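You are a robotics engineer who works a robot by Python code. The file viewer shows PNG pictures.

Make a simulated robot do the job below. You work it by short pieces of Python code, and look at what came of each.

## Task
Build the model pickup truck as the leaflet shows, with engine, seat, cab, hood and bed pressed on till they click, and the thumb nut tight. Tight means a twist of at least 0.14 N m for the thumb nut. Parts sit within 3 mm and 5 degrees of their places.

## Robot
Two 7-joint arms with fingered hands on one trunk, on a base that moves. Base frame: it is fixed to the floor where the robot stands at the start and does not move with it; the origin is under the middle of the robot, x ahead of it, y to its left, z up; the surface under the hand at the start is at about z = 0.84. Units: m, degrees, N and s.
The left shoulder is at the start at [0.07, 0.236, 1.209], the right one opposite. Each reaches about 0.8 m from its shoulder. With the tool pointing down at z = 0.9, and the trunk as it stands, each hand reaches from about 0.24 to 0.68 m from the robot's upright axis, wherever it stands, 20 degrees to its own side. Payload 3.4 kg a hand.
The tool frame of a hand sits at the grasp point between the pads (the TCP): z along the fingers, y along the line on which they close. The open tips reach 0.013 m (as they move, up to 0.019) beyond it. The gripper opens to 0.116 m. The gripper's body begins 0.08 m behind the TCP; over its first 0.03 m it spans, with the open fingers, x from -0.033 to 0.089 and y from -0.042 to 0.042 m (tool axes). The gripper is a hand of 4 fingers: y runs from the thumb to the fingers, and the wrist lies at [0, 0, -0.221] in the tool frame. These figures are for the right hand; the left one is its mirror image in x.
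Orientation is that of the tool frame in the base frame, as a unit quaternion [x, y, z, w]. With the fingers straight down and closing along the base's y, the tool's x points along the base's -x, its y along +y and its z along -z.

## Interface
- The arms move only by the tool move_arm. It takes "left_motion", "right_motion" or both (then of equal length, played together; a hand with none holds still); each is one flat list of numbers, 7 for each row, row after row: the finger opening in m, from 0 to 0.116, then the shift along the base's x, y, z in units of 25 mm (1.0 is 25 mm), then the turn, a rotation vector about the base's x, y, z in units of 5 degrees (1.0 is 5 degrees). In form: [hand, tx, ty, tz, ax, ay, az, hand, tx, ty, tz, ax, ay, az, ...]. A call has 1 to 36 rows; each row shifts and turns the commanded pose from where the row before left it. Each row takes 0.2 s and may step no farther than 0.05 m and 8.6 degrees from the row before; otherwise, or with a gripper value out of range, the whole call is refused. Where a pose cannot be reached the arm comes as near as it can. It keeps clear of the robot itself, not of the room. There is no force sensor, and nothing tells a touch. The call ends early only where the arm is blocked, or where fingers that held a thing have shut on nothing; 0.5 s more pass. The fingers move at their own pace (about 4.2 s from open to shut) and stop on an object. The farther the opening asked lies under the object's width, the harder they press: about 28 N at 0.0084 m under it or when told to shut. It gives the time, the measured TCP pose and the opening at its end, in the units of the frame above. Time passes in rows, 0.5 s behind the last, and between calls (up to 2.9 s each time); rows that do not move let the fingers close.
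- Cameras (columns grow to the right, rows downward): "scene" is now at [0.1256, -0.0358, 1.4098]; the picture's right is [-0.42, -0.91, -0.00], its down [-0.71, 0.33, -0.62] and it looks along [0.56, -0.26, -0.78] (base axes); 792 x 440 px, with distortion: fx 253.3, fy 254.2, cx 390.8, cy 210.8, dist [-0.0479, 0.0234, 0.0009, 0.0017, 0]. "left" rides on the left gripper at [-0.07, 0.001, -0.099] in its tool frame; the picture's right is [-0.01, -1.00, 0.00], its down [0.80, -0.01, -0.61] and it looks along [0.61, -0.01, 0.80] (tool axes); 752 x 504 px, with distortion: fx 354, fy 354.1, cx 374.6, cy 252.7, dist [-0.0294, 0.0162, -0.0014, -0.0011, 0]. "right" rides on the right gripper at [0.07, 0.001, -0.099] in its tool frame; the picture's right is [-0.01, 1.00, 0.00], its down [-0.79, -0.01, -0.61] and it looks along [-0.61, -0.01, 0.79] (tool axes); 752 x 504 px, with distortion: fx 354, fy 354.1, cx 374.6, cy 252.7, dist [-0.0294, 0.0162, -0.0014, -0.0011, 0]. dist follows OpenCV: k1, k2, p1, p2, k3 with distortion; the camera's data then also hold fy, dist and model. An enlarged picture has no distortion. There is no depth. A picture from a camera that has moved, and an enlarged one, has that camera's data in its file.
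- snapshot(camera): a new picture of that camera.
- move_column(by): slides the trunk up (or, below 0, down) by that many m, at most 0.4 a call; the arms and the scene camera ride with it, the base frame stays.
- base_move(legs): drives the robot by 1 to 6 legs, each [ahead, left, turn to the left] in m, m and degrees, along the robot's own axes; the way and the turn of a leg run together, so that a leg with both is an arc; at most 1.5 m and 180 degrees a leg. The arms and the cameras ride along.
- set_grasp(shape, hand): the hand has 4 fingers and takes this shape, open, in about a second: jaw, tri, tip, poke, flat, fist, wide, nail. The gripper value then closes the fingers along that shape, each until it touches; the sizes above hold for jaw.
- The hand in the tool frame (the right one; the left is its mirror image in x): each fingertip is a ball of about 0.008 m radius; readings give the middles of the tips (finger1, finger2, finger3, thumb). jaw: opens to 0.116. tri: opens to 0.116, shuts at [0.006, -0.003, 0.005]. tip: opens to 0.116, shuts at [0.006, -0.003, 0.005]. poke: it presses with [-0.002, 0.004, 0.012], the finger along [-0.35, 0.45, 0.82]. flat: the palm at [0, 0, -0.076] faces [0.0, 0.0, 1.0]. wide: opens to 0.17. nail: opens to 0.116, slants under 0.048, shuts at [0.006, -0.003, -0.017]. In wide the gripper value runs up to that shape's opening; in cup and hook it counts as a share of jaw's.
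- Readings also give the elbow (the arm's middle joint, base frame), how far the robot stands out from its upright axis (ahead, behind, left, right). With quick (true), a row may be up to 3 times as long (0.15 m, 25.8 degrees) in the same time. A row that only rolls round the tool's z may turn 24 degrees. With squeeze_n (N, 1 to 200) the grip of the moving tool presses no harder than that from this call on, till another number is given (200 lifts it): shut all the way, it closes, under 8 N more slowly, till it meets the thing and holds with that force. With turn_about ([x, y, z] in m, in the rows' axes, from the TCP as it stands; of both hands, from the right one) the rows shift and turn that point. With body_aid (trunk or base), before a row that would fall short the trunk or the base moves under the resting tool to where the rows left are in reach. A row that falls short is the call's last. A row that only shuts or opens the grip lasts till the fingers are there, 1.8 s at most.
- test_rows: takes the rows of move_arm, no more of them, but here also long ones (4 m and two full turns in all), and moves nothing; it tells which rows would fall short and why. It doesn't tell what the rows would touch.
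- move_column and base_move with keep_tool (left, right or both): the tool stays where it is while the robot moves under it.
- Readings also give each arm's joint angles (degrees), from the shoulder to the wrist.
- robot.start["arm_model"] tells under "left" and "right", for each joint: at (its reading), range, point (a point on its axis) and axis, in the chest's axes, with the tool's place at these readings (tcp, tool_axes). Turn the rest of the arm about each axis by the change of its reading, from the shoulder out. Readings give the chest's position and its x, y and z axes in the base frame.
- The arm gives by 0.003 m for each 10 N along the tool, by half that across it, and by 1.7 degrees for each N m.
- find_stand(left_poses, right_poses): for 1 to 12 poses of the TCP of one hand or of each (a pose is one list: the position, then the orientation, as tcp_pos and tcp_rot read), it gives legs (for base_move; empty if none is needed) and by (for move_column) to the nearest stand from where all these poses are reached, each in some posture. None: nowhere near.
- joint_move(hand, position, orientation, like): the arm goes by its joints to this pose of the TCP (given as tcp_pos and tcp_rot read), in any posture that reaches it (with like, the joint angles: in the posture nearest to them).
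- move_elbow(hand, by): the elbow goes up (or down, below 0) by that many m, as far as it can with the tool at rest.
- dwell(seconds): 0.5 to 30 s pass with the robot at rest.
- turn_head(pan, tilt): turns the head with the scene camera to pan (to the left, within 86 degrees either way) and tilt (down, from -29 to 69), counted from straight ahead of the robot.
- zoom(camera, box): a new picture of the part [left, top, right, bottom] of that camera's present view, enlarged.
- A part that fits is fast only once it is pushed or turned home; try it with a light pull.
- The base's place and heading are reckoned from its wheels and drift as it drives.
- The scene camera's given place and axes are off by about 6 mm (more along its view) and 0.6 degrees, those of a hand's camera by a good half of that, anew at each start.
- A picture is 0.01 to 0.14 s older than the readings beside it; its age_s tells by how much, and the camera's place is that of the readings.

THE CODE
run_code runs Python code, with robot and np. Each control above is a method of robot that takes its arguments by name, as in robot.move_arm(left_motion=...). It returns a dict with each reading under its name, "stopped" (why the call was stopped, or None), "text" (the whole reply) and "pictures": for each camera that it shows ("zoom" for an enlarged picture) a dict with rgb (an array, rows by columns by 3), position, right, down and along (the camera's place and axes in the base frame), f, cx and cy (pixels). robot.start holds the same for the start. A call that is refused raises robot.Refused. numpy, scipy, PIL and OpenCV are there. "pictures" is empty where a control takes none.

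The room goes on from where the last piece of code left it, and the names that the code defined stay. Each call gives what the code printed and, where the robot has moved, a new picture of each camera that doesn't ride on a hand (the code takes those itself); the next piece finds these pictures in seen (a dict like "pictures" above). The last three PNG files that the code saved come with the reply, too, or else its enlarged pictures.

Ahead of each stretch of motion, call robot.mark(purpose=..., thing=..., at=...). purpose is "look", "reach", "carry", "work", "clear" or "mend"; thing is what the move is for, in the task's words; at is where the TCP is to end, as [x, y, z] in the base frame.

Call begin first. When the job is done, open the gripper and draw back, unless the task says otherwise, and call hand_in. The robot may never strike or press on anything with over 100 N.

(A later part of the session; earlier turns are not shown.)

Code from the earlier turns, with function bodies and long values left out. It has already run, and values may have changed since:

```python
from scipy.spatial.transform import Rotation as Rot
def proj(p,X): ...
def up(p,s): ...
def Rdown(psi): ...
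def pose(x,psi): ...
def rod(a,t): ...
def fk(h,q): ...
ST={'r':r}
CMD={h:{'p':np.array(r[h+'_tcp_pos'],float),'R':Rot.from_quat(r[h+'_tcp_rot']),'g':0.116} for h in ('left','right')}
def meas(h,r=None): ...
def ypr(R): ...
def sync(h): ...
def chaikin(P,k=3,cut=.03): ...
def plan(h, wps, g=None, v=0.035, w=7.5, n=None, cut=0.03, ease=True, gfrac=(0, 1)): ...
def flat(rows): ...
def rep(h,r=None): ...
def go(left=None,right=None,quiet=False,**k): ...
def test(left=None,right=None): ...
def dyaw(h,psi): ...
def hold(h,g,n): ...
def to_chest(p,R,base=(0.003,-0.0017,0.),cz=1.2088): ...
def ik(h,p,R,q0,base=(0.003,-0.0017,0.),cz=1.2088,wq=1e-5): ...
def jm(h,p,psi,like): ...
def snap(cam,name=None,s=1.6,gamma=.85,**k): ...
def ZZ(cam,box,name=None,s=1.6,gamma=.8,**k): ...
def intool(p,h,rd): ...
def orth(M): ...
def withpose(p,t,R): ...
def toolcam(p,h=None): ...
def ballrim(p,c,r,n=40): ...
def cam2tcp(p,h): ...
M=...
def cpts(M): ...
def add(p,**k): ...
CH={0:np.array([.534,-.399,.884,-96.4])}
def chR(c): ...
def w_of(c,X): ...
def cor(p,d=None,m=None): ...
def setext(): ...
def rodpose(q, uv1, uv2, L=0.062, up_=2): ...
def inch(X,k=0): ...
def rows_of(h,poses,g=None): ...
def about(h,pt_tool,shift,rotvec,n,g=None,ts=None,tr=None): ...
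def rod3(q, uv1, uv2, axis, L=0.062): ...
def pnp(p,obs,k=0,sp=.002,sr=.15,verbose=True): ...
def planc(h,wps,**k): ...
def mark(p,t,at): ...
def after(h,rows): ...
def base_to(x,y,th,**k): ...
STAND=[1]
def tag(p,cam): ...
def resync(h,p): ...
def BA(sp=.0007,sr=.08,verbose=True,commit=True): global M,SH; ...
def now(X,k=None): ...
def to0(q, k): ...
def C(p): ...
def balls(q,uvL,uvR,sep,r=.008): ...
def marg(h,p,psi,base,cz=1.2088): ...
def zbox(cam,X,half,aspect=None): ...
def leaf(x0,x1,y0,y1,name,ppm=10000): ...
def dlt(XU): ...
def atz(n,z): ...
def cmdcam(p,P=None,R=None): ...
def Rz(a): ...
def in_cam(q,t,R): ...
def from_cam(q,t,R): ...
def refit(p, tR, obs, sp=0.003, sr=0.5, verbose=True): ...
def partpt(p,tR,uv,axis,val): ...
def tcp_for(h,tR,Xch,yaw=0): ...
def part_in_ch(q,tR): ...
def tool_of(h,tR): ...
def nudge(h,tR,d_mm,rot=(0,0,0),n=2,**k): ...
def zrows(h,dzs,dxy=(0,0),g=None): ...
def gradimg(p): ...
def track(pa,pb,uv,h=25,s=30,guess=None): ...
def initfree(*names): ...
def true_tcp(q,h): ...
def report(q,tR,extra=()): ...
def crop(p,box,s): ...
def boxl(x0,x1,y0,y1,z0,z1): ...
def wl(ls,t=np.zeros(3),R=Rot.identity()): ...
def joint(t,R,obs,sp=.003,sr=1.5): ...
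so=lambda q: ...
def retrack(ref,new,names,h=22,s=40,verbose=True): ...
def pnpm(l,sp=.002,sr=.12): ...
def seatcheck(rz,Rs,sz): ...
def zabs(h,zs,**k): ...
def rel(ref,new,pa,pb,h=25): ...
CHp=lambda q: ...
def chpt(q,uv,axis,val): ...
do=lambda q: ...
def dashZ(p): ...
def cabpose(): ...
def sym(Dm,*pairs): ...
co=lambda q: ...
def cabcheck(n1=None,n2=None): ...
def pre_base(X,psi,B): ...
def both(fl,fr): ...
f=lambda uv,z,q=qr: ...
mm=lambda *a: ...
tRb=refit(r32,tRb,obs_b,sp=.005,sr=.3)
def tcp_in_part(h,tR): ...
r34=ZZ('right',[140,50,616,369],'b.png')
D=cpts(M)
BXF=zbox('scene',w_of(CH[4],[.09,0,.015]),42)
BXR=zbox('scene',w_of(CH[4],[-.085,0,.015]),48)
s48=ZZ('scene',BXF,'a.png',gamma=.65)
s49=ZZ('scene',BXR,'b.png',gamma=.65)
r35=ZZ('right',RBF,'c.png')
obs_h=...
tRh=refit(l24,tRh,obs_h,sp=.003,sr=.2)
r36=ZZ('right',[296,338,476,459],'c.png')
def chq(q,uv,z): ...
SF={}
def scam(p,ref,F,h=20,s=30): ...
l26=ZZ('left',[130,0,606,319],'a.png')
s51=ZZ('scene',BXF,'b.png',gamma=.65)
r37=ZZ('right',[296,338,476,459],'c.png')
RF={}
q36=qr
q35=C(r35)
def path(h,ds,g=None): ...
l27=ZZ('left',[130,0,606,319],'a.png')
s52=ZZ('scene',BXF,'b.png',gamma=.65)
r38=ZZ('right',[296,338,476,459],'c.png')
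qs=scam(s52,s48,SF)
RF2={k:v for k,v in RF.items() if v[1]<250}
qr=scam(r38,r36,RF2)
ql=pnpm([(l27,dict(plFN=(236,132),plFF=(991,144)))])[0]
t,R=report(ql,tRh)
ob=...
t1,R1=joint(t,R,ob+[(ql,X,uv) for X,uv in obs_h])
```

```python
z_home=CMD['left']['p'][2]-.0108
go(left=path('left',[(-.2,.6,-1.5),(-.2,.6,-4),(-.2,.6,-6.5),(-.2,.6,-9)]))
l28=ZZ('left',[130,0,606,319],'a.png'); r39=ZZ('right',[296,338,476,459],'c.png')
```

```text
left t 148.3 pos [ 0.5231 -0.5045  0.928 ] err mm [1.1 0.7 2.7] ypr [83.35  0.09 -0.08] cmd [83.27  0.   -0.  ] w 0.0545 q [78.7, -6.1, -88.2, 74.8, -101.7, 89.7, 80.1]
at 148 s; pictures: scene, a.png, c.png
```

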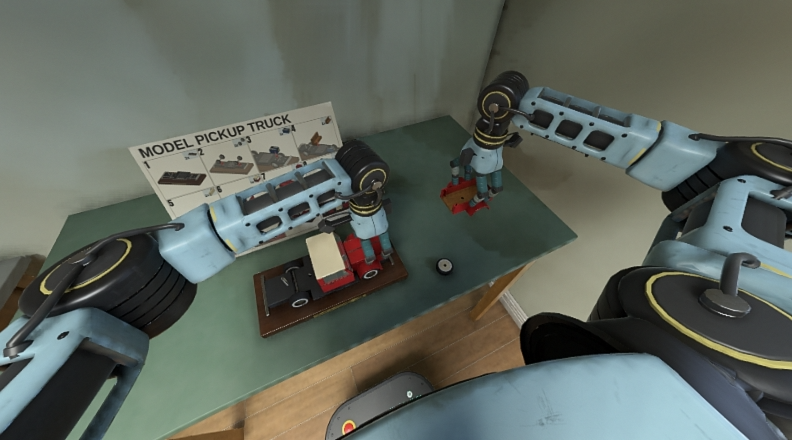

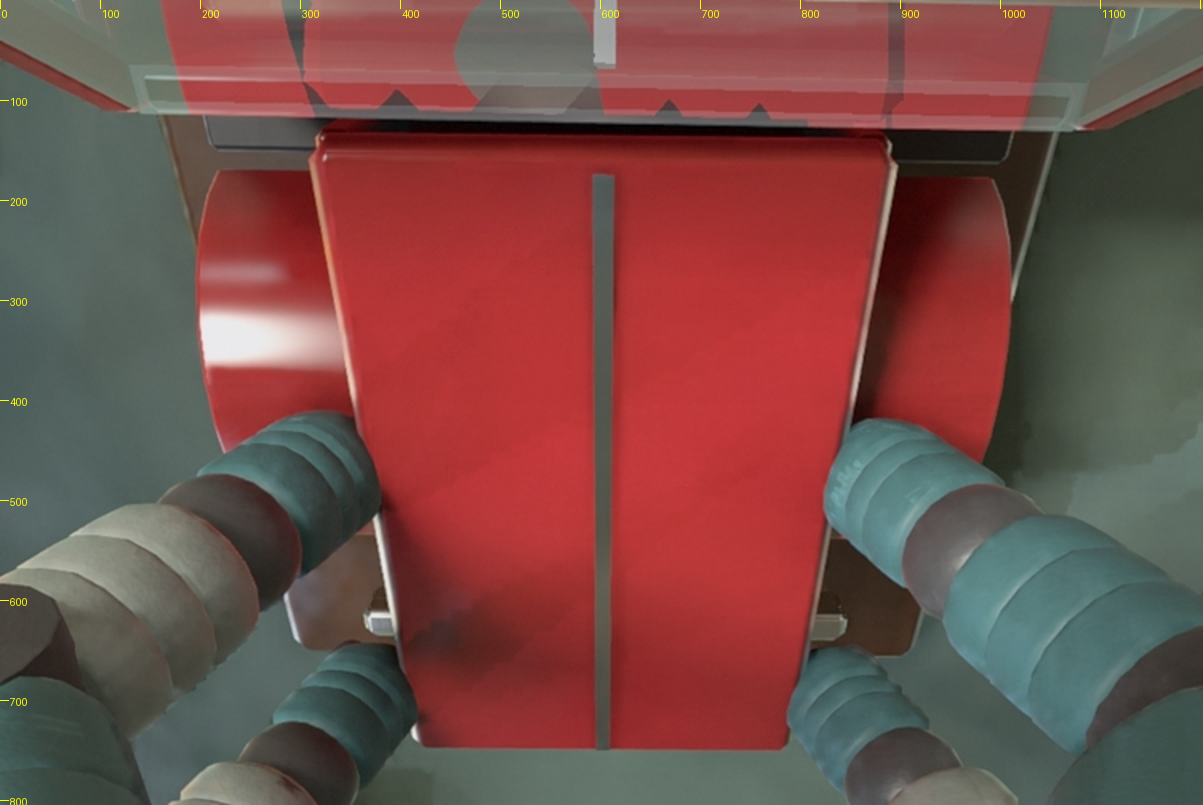

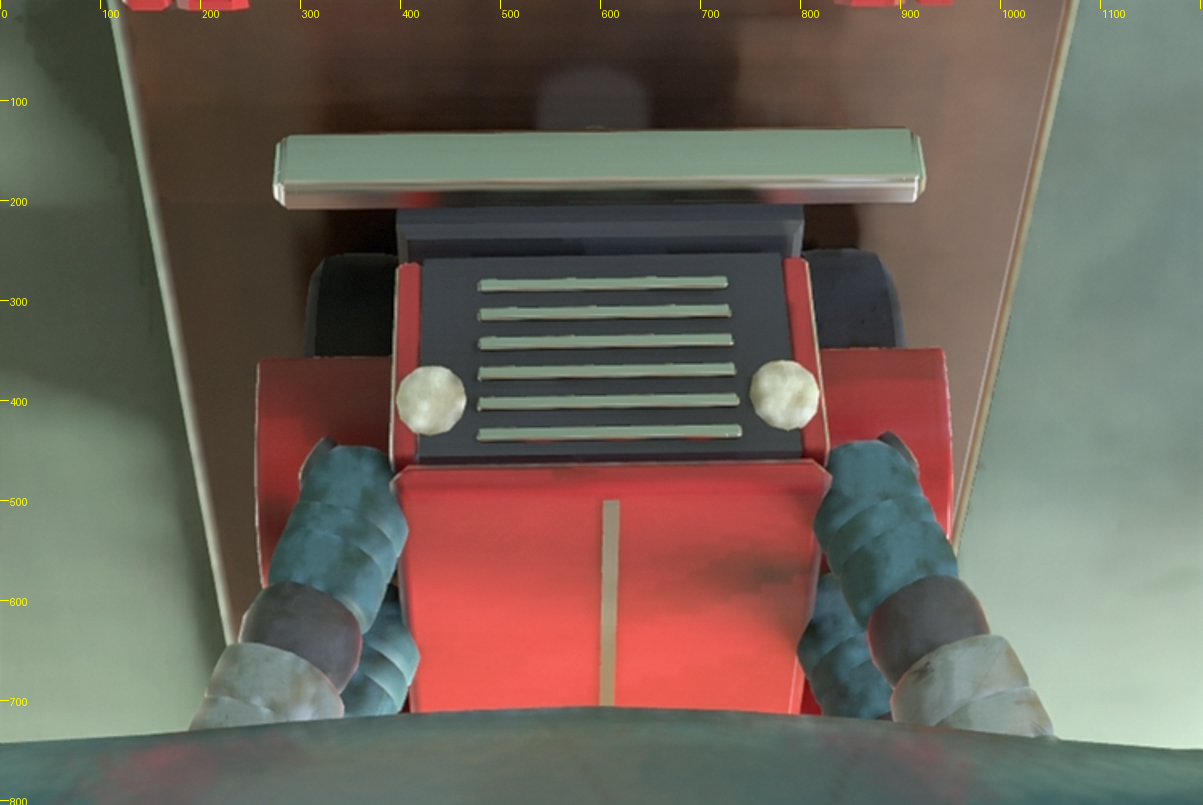

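```python
z_home-=.0005
mark('work','hood',[*CMD['left']['p'][:2],z_home])
go(left=zabs('left',[-1.5,-4.5,-7,-8.3]))
l29=ZZ('left',[130,0,606,319],'a.png'); r40=ZZ('right',[296,338,476,459],'c.png'); s53=ZZ('scene',BXF,'b.png',gamma=.65)
rel(r39,r40,[(431,400),(784,395),(500,300)],[(280,192),(918,186)])
```

```text
left t 149.8 pos [ 0.5216 -0.5046  0.9242] err mm [-0.4  0.6  9.5] ypr [83.43 -0.02  0.32] cmd [83.27  0.   -0.  ] w 0.0545 q [78.4, -6.7, -88.7, 73.7, -101.9, 89.5, 79.7]
part [[-7.8, -21.1], [-10.5, -20.3], [-6.8, 9.0]] chassis [[-5.4, -2.0], [-5.2, -2.0]] diff [-3.08 -8.81]
at 150 s; pictures: scene, a.png, c.png, b.png
```

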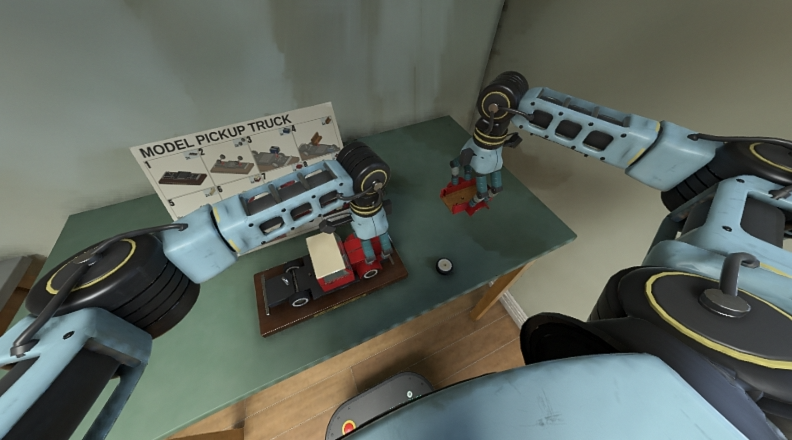

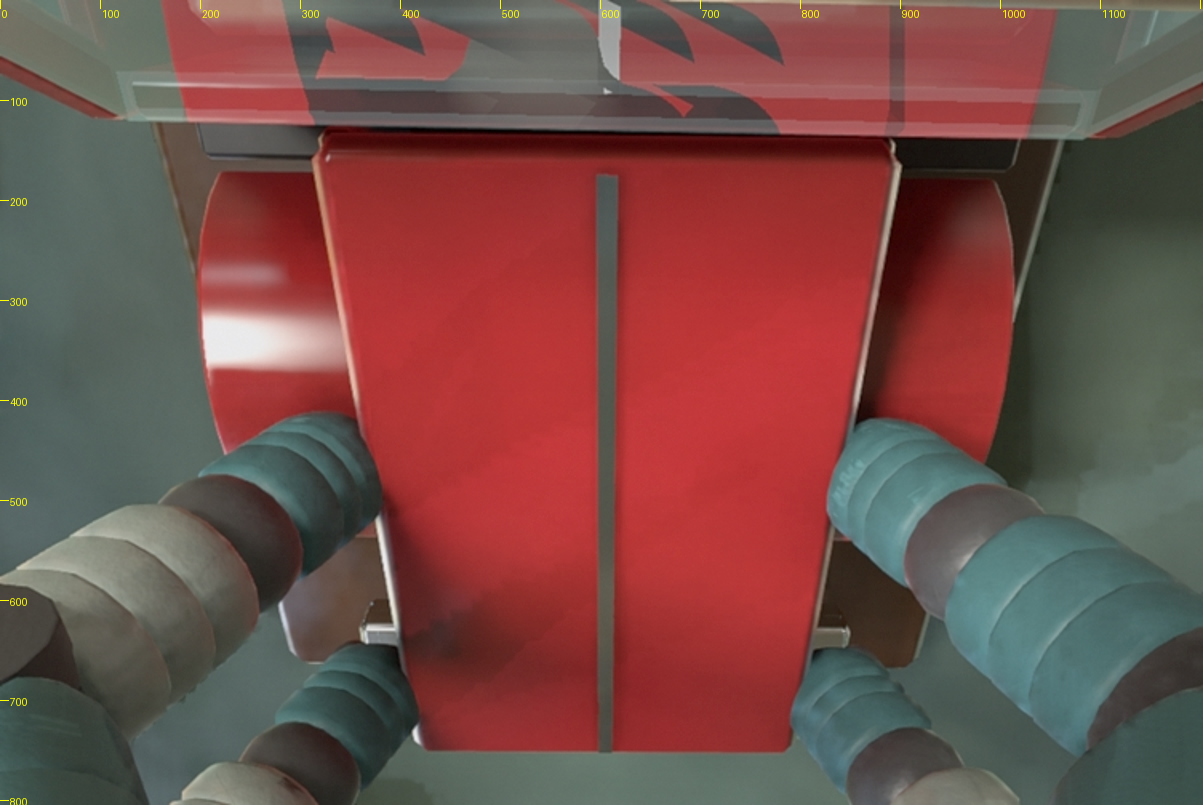

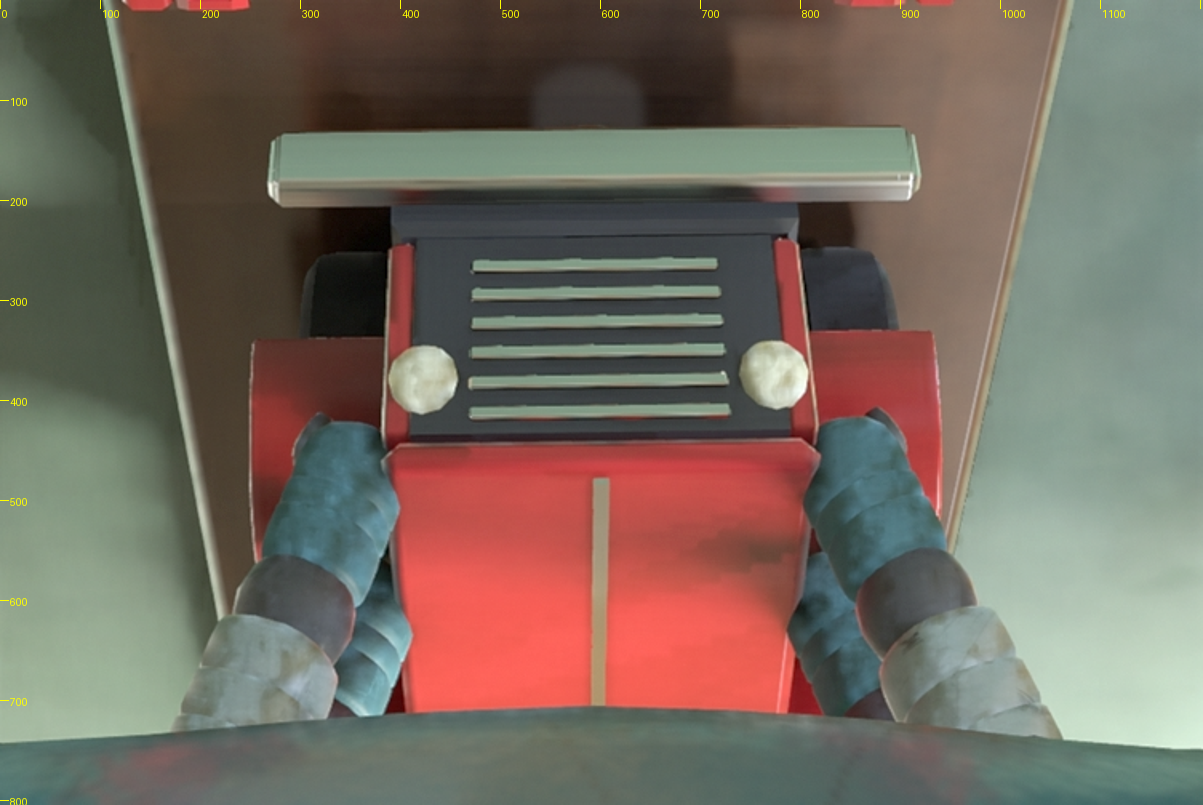

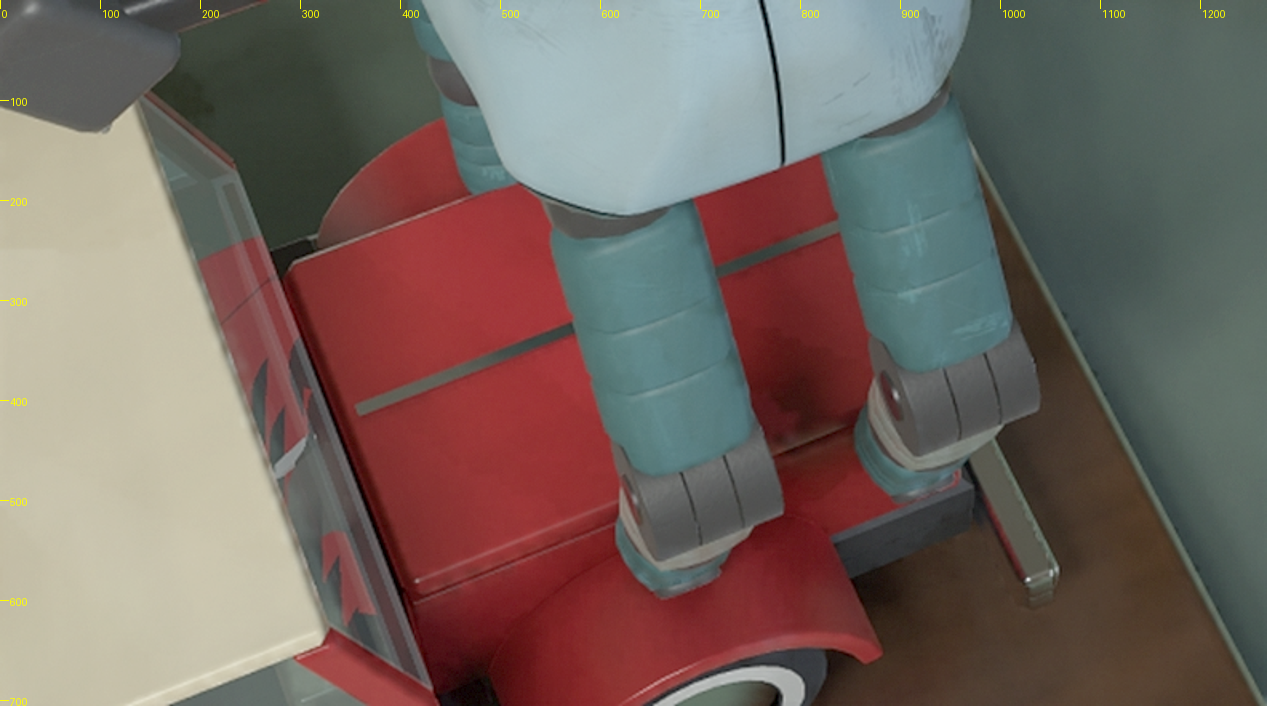

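```python
go(left=zabs('left',[-4,-.5,1.3]))
l30=ZZ('left',[130,0,606,319]); r41=ZZ('right',[296,338,476,459],'c.png')
rel(r40,r41,[(423,379),(774,374),(400,248),(787,243)],[(275,190),(913,184)])
rel(r40,r41,[(255,342),(932,333)],[(275,190),(913,184)])
rel(r39,r41,[(280,192)],[(280,192),(918,186)])
rel(l29,l30,[(607,176),(605,749)],[(208,157),(1012,168),(365,634),(846,636)])
```

```text
left t 150.7 pos [ 0.5219 -0.5047  0.9247] err mm [-0.1  0.5  0.4] ypr [83.35  0.09 -0.08] cmd [83.27  0.   -0.  ] w 0.0543 q [78.5, -6.3, -88.5, 74.3, -101.8, 89.4, 79.9]
part [[5.9, -0.4], [5.5, -0.7], [5.2, -0.5], [5.2, -0.7]] chassis [[5.4, -0.4], [5.2, -0.7]] diff [ 0.15 -0.01]
part [[5.1, 0.5], [4.9, -0.8]] chassis [[5.4, -0.4], [5.2, -0.7]] diff [-0.31  0.4 ]
part [[0.0, -2.4]] chassis [[0.0, -2.4], [0.0, -2.7]] diff [0.   0.12]
part [[-3.2, -1.6], [-1.8, -3.1]] chassis [[-1.4, -2.2], [-1.9, -2.3], [-0.6, -1.6], [-1.5, -2.9]] diff [-1.15 -0.09]
at 151 s; pictures: scene, c.png
```

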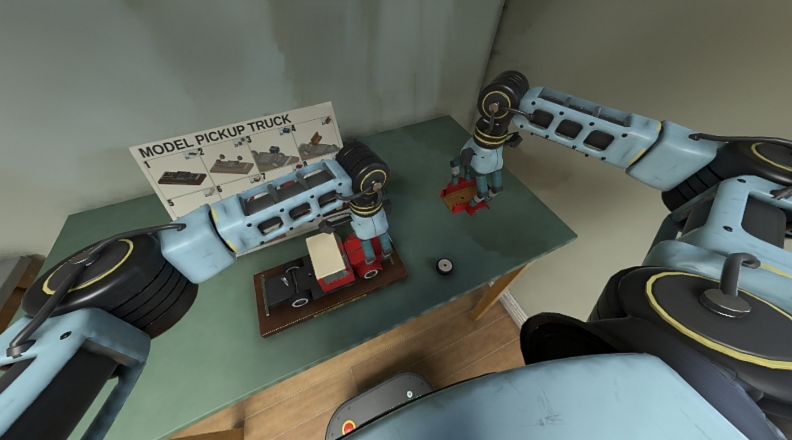

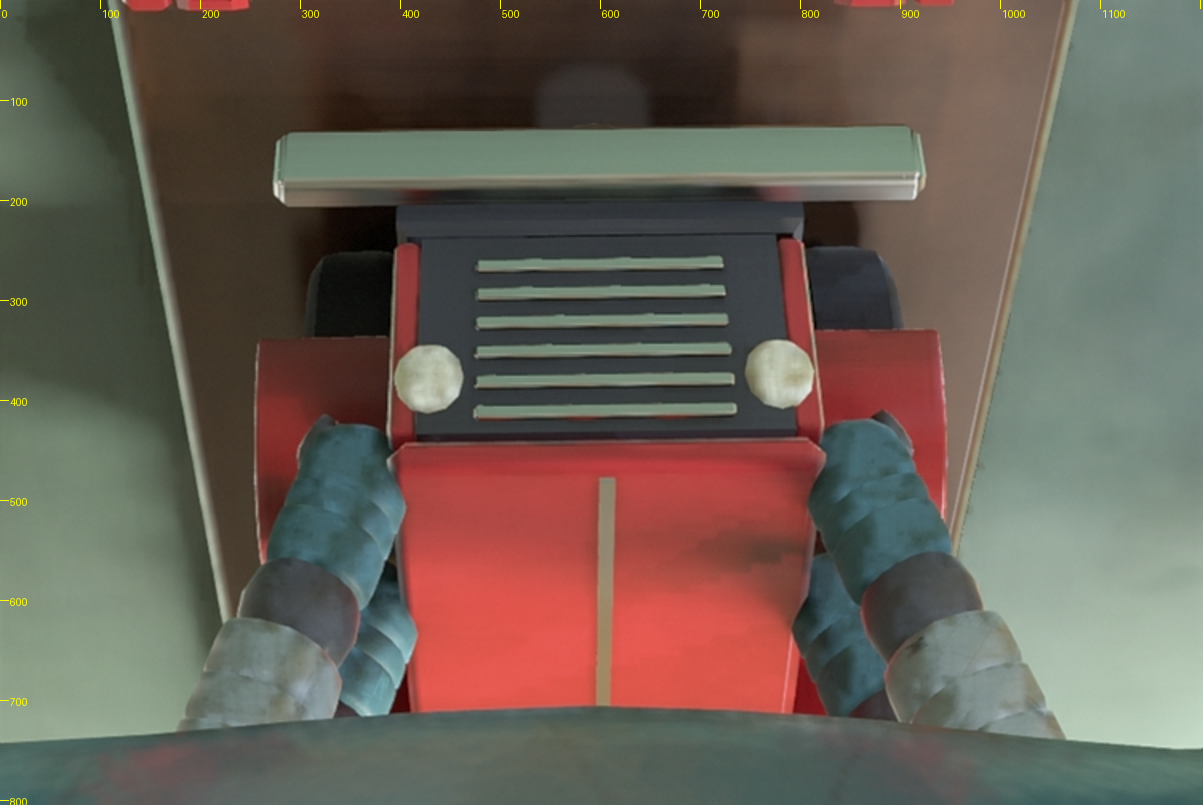

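```python
obs_b=[(mm(0,0,6),(596,463.5)),(mm(50,0,6),(596.5,170)),(mm(41.7,52,2),(248,217)),(mm(41.7,-52,2),(945,215)),(mm(65.5,30,27.3),(327,80)),(mm(65.5,-30,27.3),(873,78)),(mm(-43.7,29.7,27.5),(437,726)),(mm(-43.7,-29.7,27.5),(758,725)),(mm(66,26,0),(402,28)),(mm(66,-26,0),(796,28)),(mm(-44,0,6),(596,641))]
tRb=refit(r34,tRb,obs_b,sp=.003,sr=.3); tcp_in_part('right',tRb)
Pb,Rb=tcp_for('right',tRb,[M['studx'],0,0]); print(Pb,ypr(Rb))
c=CH[4]
def W(x,y,z): return w_of(CH[STAND[0]],mm(x,y,z))
VL=W(-322,0,98); print(VL)
pl=CMD['left']['p']
op=np.array([[.072,0,0,-.0010/.025,0,0,0]])
with after('left',op):
    rl,rr=both(lambda n:planc('left',[(pl+[0,0,.07],0),(W(-100,0,108),0),(VL,0),Rdown(83.4)],n=n,v=.04,g=.072,cut=.025),
           lambda n:planc('right',[(W(300,0,135),0),(W(-92,0,135),0),(Pb+chR(c).apply([-.005,0,.040]),0),Rb],n=n,v=.035,cut=.015))
test(rl,rr)
a=CMD['left']['p']+np.cumsum(rl[:,1:4],0)*.025; b=CMD['right']['p']+np.cumsum(rr[:,1:4],0)*.025
print(np.c_[(inch(a,4)*1e3).round(0),(inch(b,4)*1e3).round(0),(np.linalg.norm(a-b,axis=1)*1e3).round(0)])
```

```text
part moved [ 0.23 -0.23 -0.15] [ 0.01 -0.23 -0.16] res [ 0.8 -0.1  1.3 -3.3 -0.9  0.1  1.9  0.4 -1.  -0.6  1.2  0.4 -0.7 -0.4  0.  -0.7  1.2  2.1 -3.8  1.4  0.2  0.5]
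right TCP in part [14.94  0.18 32.41] [-179.86   -0.34    0.02]
[ 0.5442 -0.3246  0.9194] [83.6155  0.0232 -0.3376]
[ 0.5715 -0.0846  0.9849]
every row is in reach
left fingertips at the last pose, as now bent (base frame): [[0.539, -0.061, 0.983], [0.535, -0.099, 0.983], [0.604, -0.107, 0.983], [0.608, -0.069, 0.983]]
right fingertips at the last pose, as now bent (base frame): [[0.506, -0.335, 0.954], [0.511, -0.297, 0.954], [0.58, -0.305, 0.954], [0.576, -0.342, 0.954]]
[[ 102.   -1.   48.  348.    8.  104.  253.]
 [ 101.   -1.   71.  328.    5.  117.  232.]
 [  90.   -1.   99.  298.    1.  131.  211.]
 [  60.   -1.  107.  264.    0.  135.  207.]
 [  28.   -1.  109.  231.   -0.  135.  205.]
 [  -4.   -1.  109.  197.   -0.  135.  203.]
 [ -35.   -0.  109.  163.   -0.  135.  200.]
 [ -67.   -0.  109.  130.   -0.  135.  198.]
 [ -99.   -0.  108.   96.   -0.  135.  197.]
 [-130.   -0.  107.   62.   -0.  135.  195.]
 [-162.   -0.  106.   28.   -0.  135.  193.]
 [-194.   -0.  105.   -5.   -0.  135.  191.]
 [-225.   -0.  103.  -39.   -0.  135.  189.]
 [-257.    0.  102.  -73.    0.  133.  187.]
 [-289.    0.  100.  -89.    0.  108.  200.]
 [-312.   -0.   99.  -87.    0.   83.  226.]
 [-322.    0.   99.  -85.    0.   72.  238.]]
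at 151 s; pictures: scene
```

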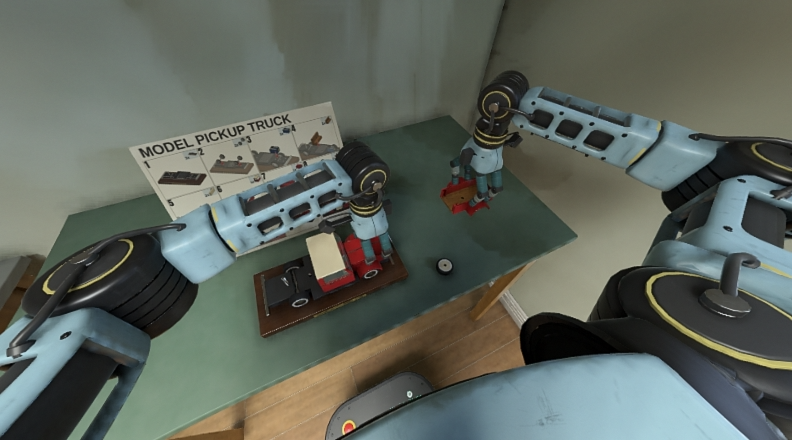

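```python
def pad(rows,n,front=0):
    rows=np.array(rows); g0=rows[0,0]; g1=rows[-1,0]
    return np.vstack([np.array([[g0,0,0,0,0,0,0]]*front).reshape(-1,7),rows,np.array([[g1,0,0,0,0,0,0]]*(n-front-len(rows))).reshape(-1,7)])
mark('clear','hood',pl)
go(left=hold('left',.072,2))
rl=planc('left',[(pl+[0,0,.075],0),(W(-100,0,110),0),(VL,0),Rdown(83.4)],v=.042,g=.072,cut=.025)
print(len(rl),len(rr),ST['r']['left_gripper_width'])
assert ST['r']['left_gripper_width']>.064
mark('carry','bed',Pb)
go(left=pad(rl,len(rr)),right=rr)
RB=[140,30,616,349]
r42=ZZ('right',RB,'a.png'); s54=ZZ('scene',BXR,'b.png',gamma=.65); L11=snap('left','c.png')
```

```text
left t 152.5 pos [ 0.5231 -0.5054  0.9255] err mm [ 1.1 -0.2  1.2] ypr [83.35  0.09 -0.08] cmd [83.27  0.   -0.  ] w 0.0707 q [78.6, -6.3, -88.4, 74.4, -101.8, 89.4, 79.9]
14 17 0.0707
left t 157.2 pos [ 0.5724 -0.0824  0.9864] err mm [0.9 2.2 1.5] ypr [83.35  0.17 -0.15] cmd [83.4  0.  -0. ] w 0.0707 q [78.0, 73.3, -76.6, 116.7, -92.2, 93.0, 42.3]
right t 157.2 pos [ 0.5431 -0.3189  0.9581] err mm [-1.7  0.7 -1.3] ypr [83.68  0.56  0.11] cmd [83.62  0.02 -0.34] w 0.0543 q [80.6, 4.9, -85.2, 87.4, -99.3, 93.4, 82.1]
at 157 s; pictures: scene, a.png, b.png, c.png
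```

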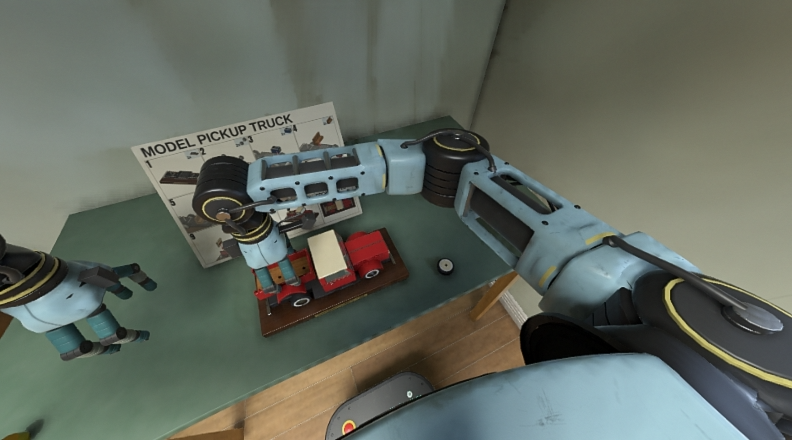

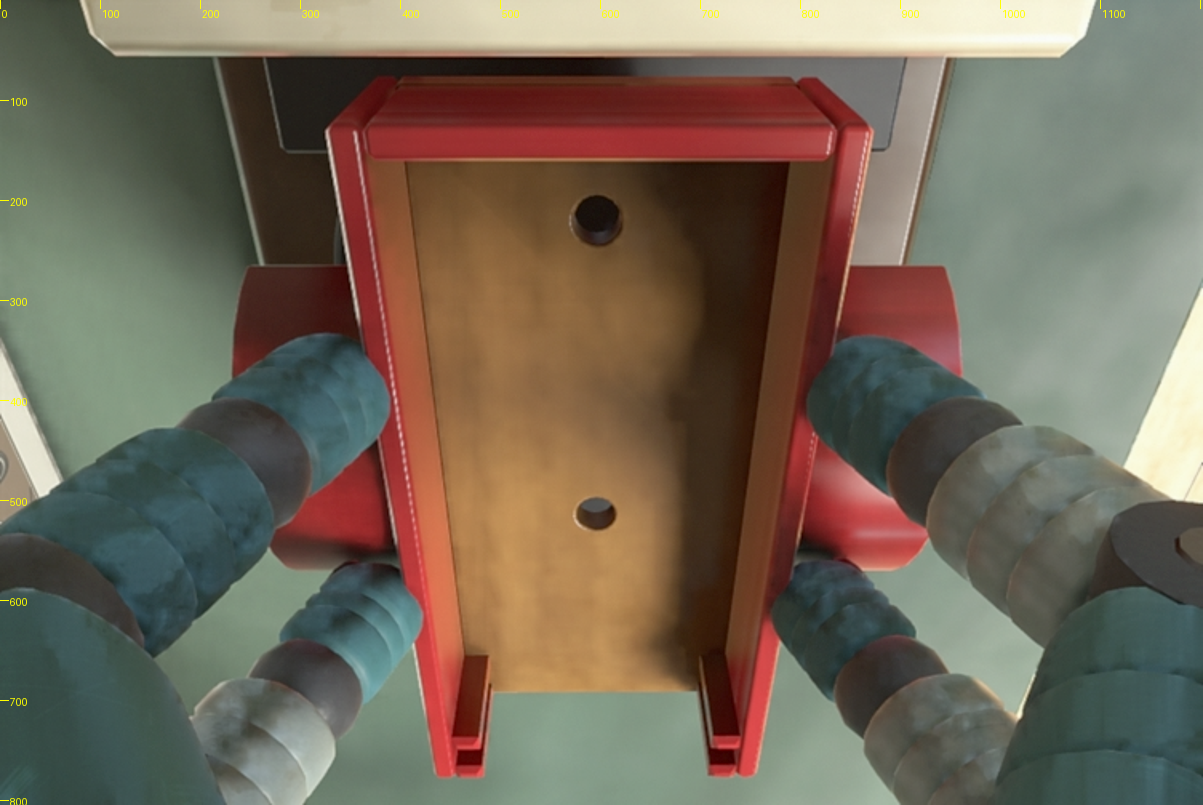

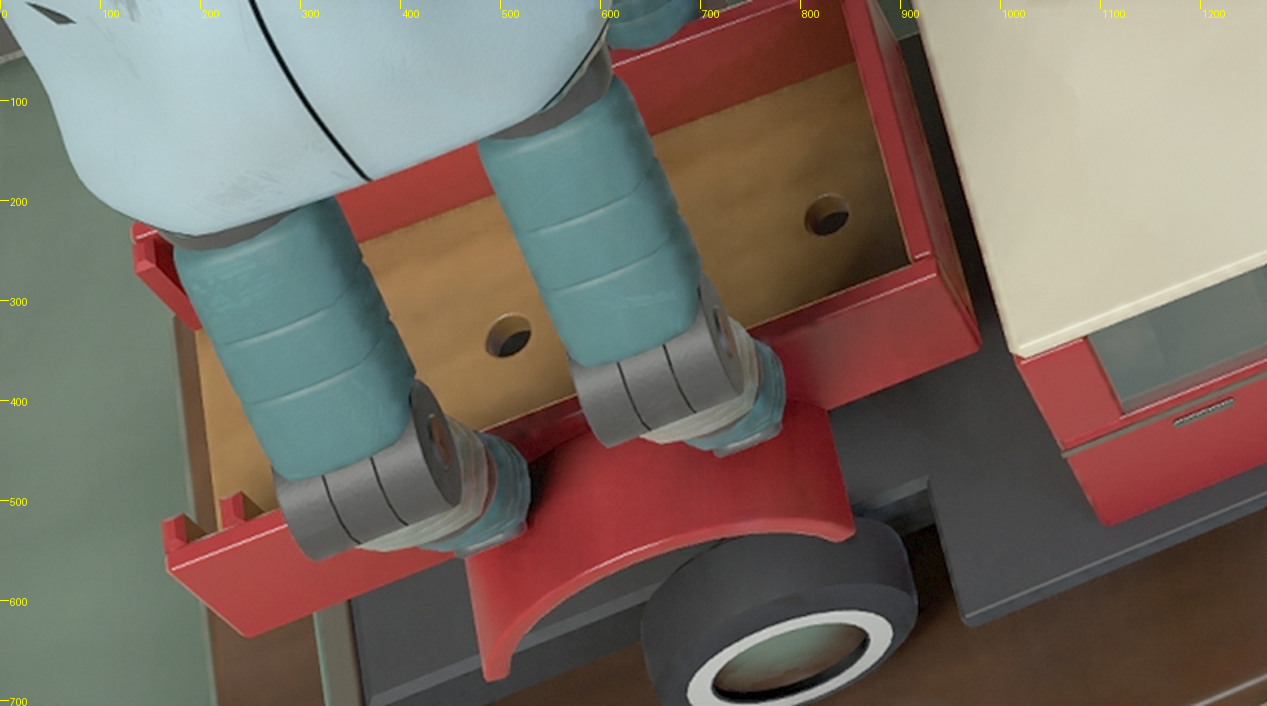

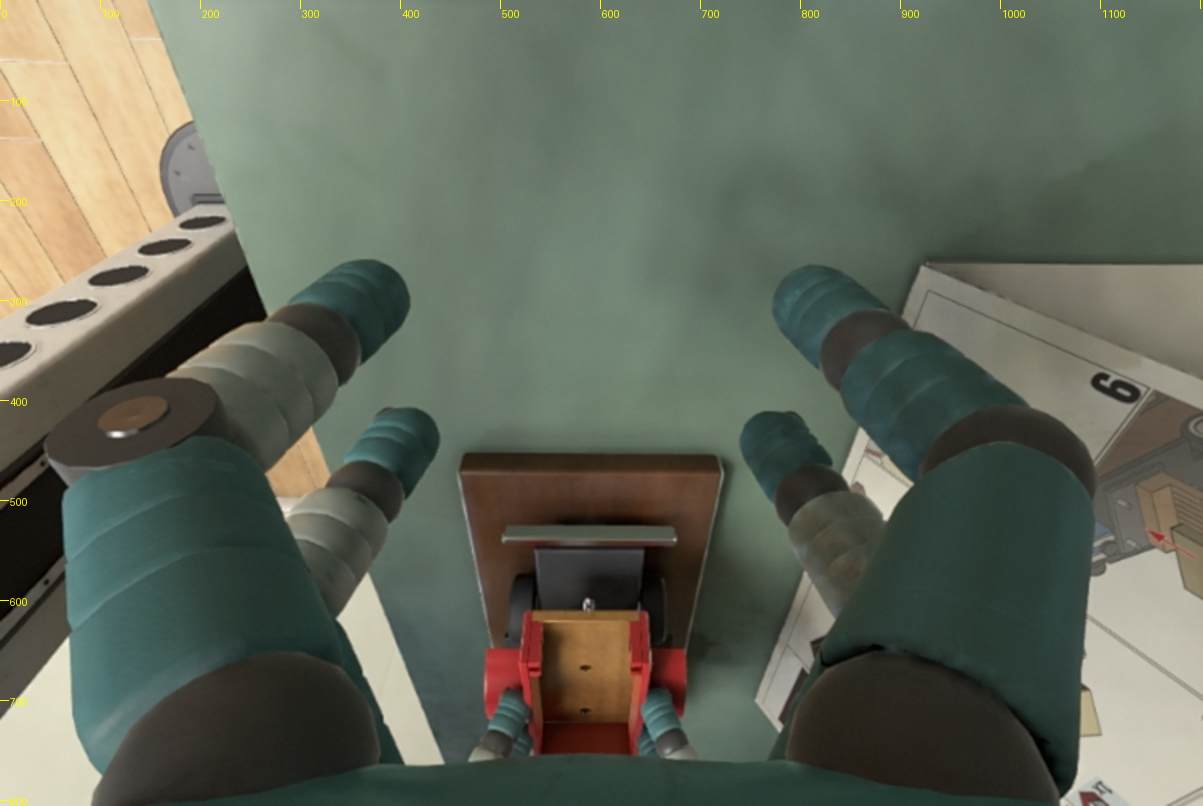

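```python
LB=[266,322,466,456]; l31=ZZ('left',LB,'a.png',gamma=.65)
print({n:proj(cor(l31),w_of(CH[4],D[n]))[0].round(0) for n in ('rearN','rearF','stud')},proj(cor(l31),W(-95.4,0,0)))
```

```text
{'rearN': array([420., 120.]), 'rearF': array([821., 124.]), 'stud': array([616., 514.])} [[619.4698 314.0185]]
at 157 s; pictures: a.png
```

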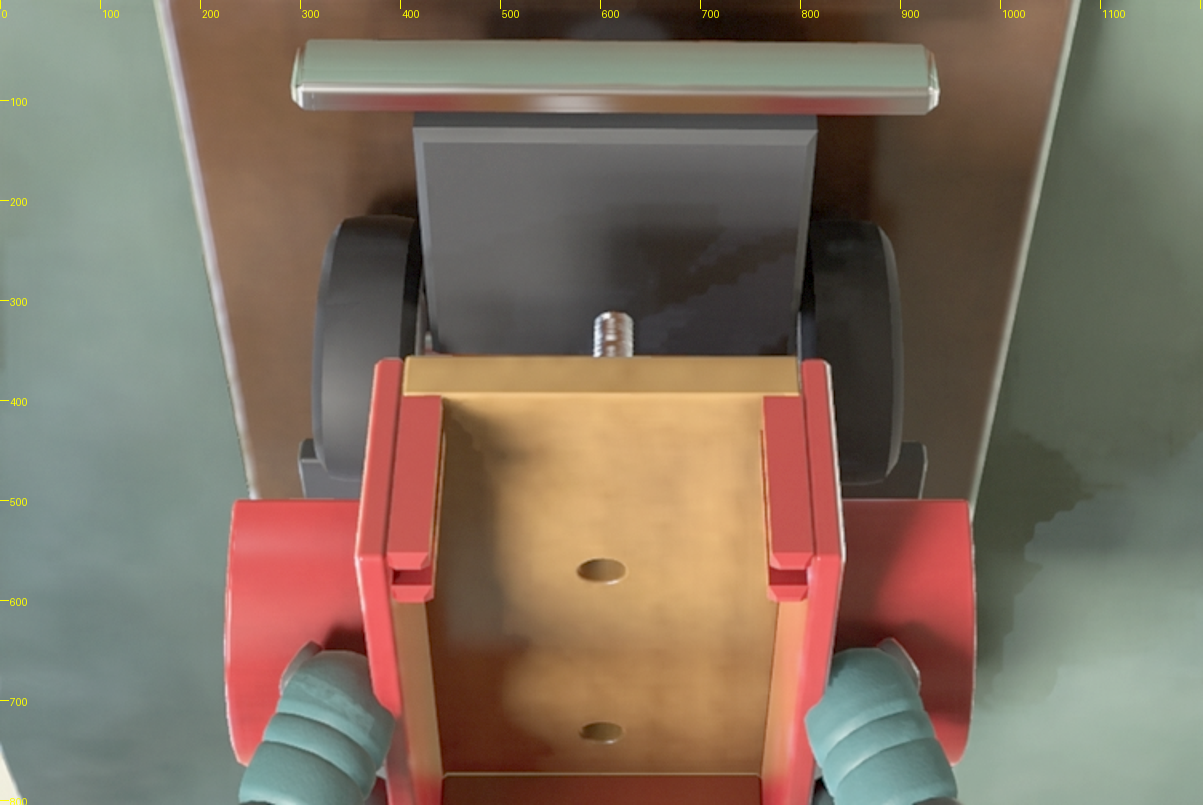

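```python
q49=C(s49); SR={}
for uv,z in (((956,621),-.4),((1010,358),70),((1103,525),0),((921,482),0),((330,660),-3)):
    SR[chq(q49,uv,z)]=uv
SR.pop(list(SR)[-1])
qs=scam(s54,s49,SR)
LF={'rearN':(414,126),'rearF':(817,129),(M['studx']-.003,0,0):(613.5,311),'plRN':(302,458),'plRF':(925,461)}
ql=pnpm([(l31,LF)])[0]; q31=ql
qr=pnpm([(r42,dict(plRF=(283,150),plRN=(887,148)))])[0]
t,R=report(qr,tRb)
ob=[(ql,mm(0,0,6),(601.5,570.5)),(ql,mm(50.1,0,6),(601,732)),(ql,mm(-44,-26,0),(405,356)),(ql,mm(-44,26,0),(798,358)),
    (qs,mm(0,0,6),(508.5,336)),(qs,mm(50.1,0,6),(827,215)),(qs,mm(65.8,-29.8,.2),(980,349)),(qs,mm(-43.8,-29.8,.2),(247,637))]
t1,R1=joint(t,R,ob)
t1,R1=joint(t,R,ob+[(qr,mm(0,0,6),(595,513)),(qr,mm(50.1,0,6),(596,220)),(qr,mm(41.7,52,2),(247,266)),(qr,mm(41.7,-52,2),(944,266))])
for uv in ((420,300),(417,350),(314,400),(326,470),(805,300),(802,350),(903,400),(889,476)): print(uv,chpt(ql,uv,0,-.080))
```

```text
[ 7.3 -3. ] 0.95;[ 8.4 -3.2] 0.95;[ 7.3 -2.8] 0.98;[ 7.3 -2.8] 0.94;
pnp [ 0.37  0.1  -0.06] [ 0.01 -0.02  0.  ] res [ 0.1 -0.1  0.2  0.1 -0.2 -0.  -0.2  0. ]

pnp [ 0.68  0.55 -0.91] [-0.06 -0.08 -0.01] res [ 0.3  0.1 -0.9  0.4  0.9 -2.6 -0.2  0.4 -0.   1.8]

pnp [-0.88  2.08  0.34] [ 0.02  0.02 -0.02] res [ 0.  -0.2  0.   0.3]
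part [-100.4    -1.47   39.05] yaw,pitch,roll [ 0.06  0.39 -0.39]
joint [-100.89   -1.21   38.34] ypr [ 0.01 -0.37 -0.57] sd [0.09 0.07 0.09] [0.1  0.13 0.26] res [ 0.8  0.2  1.6  0.1  1.8  2.6 -0.9 -0.1 -1.   0.3 -0.4  0.4 -4.4  3.3  5.1  0.8]
joint [-100.75   -1.19   38.23] ypr [ 0.   -0.32 -0.64] sd [0.06 0.06 0.08] [0.07 0.11 0.19] res [ 0.9 -0.   1.7 -0.5  2.   2.8 -0.8 -0.2  0.2  0.2  0.7  0.4 -3.4  3.4  6.   0.4  0.   0.3 -0.  -0.9 -0.2  2.4  0.5  2.5]
(420, 300) [-80.   -33.49 -13.38]
(417, 350) [-80.   -33.16  -3.86]
(314, 400) [-80.   -49.26   5.41]
(326, 470) [-80.   -45.8   17.55]
(805, 300) [-80.    32.64 -13.96]
(802, 350) [-80.    31.57  -4.39]
(903, 400) [-80.    47.74   4.65]
(889, 476) [-80.    44.23  17.91]
at 157 s; pictures: none, as the robot has not moved
```

```python
go(right=nudge('right',tRb,(5.4,1.05,-2.3),(.55,.2,-.05),n=2))
r43=ZZ('right',RB,'a.png'); s55=ZZ('scene',BXR,'b.png',gamma=.65); l32=ZZ('left',LB,'c.png',gamma=.65)
LT={'rearN':(414,126),'rearF':(817,129)}
for uv in ((298,95),(932,98)): LT[chq(q31,uv,-3)]=uv
def follow(ref,new,q,pts,h=22,s=50,t=None,R=None):
    out=[]
    for X,uv in pts:
        g=None if t is None else proj(q,w_of(CH[STAND[0]],t+R.apply(X)))[0]
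        u,sc=track(ref,new,uv,h,s if g is None else 25,g); print(u.round(1),round(sc,2),end=';')
        if sc>.6: out.append((q,X,u))
    print(); return out
pl_=[(X,uv) for q,X,uv in ob[:4]]; ps_=[(X,uv) for q,X,uv in ob[4:]]
def bedfit(l,s,t,R):
    qs=scam(s,s49,SR); ql=scam(l,l31,LT)
    o=follow(l31,l,ql,pl_,t=t,R=R)+follow(s54,s,qs,ps_,t=t,R=R)
    return joint(t,R,o)
t2,R2=bedfit(l32,s55,t1+mm(5.4,1.05,-2.3),Rot.identity())
```

```text
right t 158.0 pos [ 0.5414 -0.326   0.9565] err mm [-3.5 -0.8 -0.5] ypr [83.68 -0.49 -0.03] cmd [83.56 -0.55 -0.2 ] w 0.0543 q [80.5, 6.2, -85.5, 89.3, -100.0, 93.0, 82.7]
[ 6.7 -2.8] 0.94;[ 7.8 -2.9] 0.93;[ 6.6 -2.5] 0.97;[ 7.  -2.8] 0.94;
pnp [0.37 0.05 0.08] [ 0.01 -0.02  0.01] res [ 0.2 -0.1  0.2  0.1 -0.1 -0.2 -0.3  0.2]
[ 0.2 -1.8] 0.97;[ 0.2 -1.6] 0.98;[-0.  -1.7] 0.98;[ 0.1 -1.5] 0.98;
pnp [ 0.77  0.06 -0.77] [ 0.01 -0.04 -0.01] res [ 0.2 -0.  -0.7  0.5  0.1 -0.4  0.4 -0.1]
[603.7 573.7] 0.98;[602.8 732.8] 0.96;[410.7 360.7] 0.65;[798.2 368.3] 0.82;
[545.5 327. ] 0.78;[861.7 206.9] 0.94;[1020.  367.] 0.35;[289.2 626.5] 0.97;
joint [-95.86  -0.92  36.45] ypr [-0.13 -0.27  0.31] sd [0.1  0.08 0.09] [0.11 0.13 0.27] res [ 0.2  0.4  0.4  0.1  2.6  1.9 -0.4 -0.3 -1.7  1.1 -1.3  2.1  2.7  0.6]
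at 158 s; pictures: scene, a.png, b.png, c.png
```

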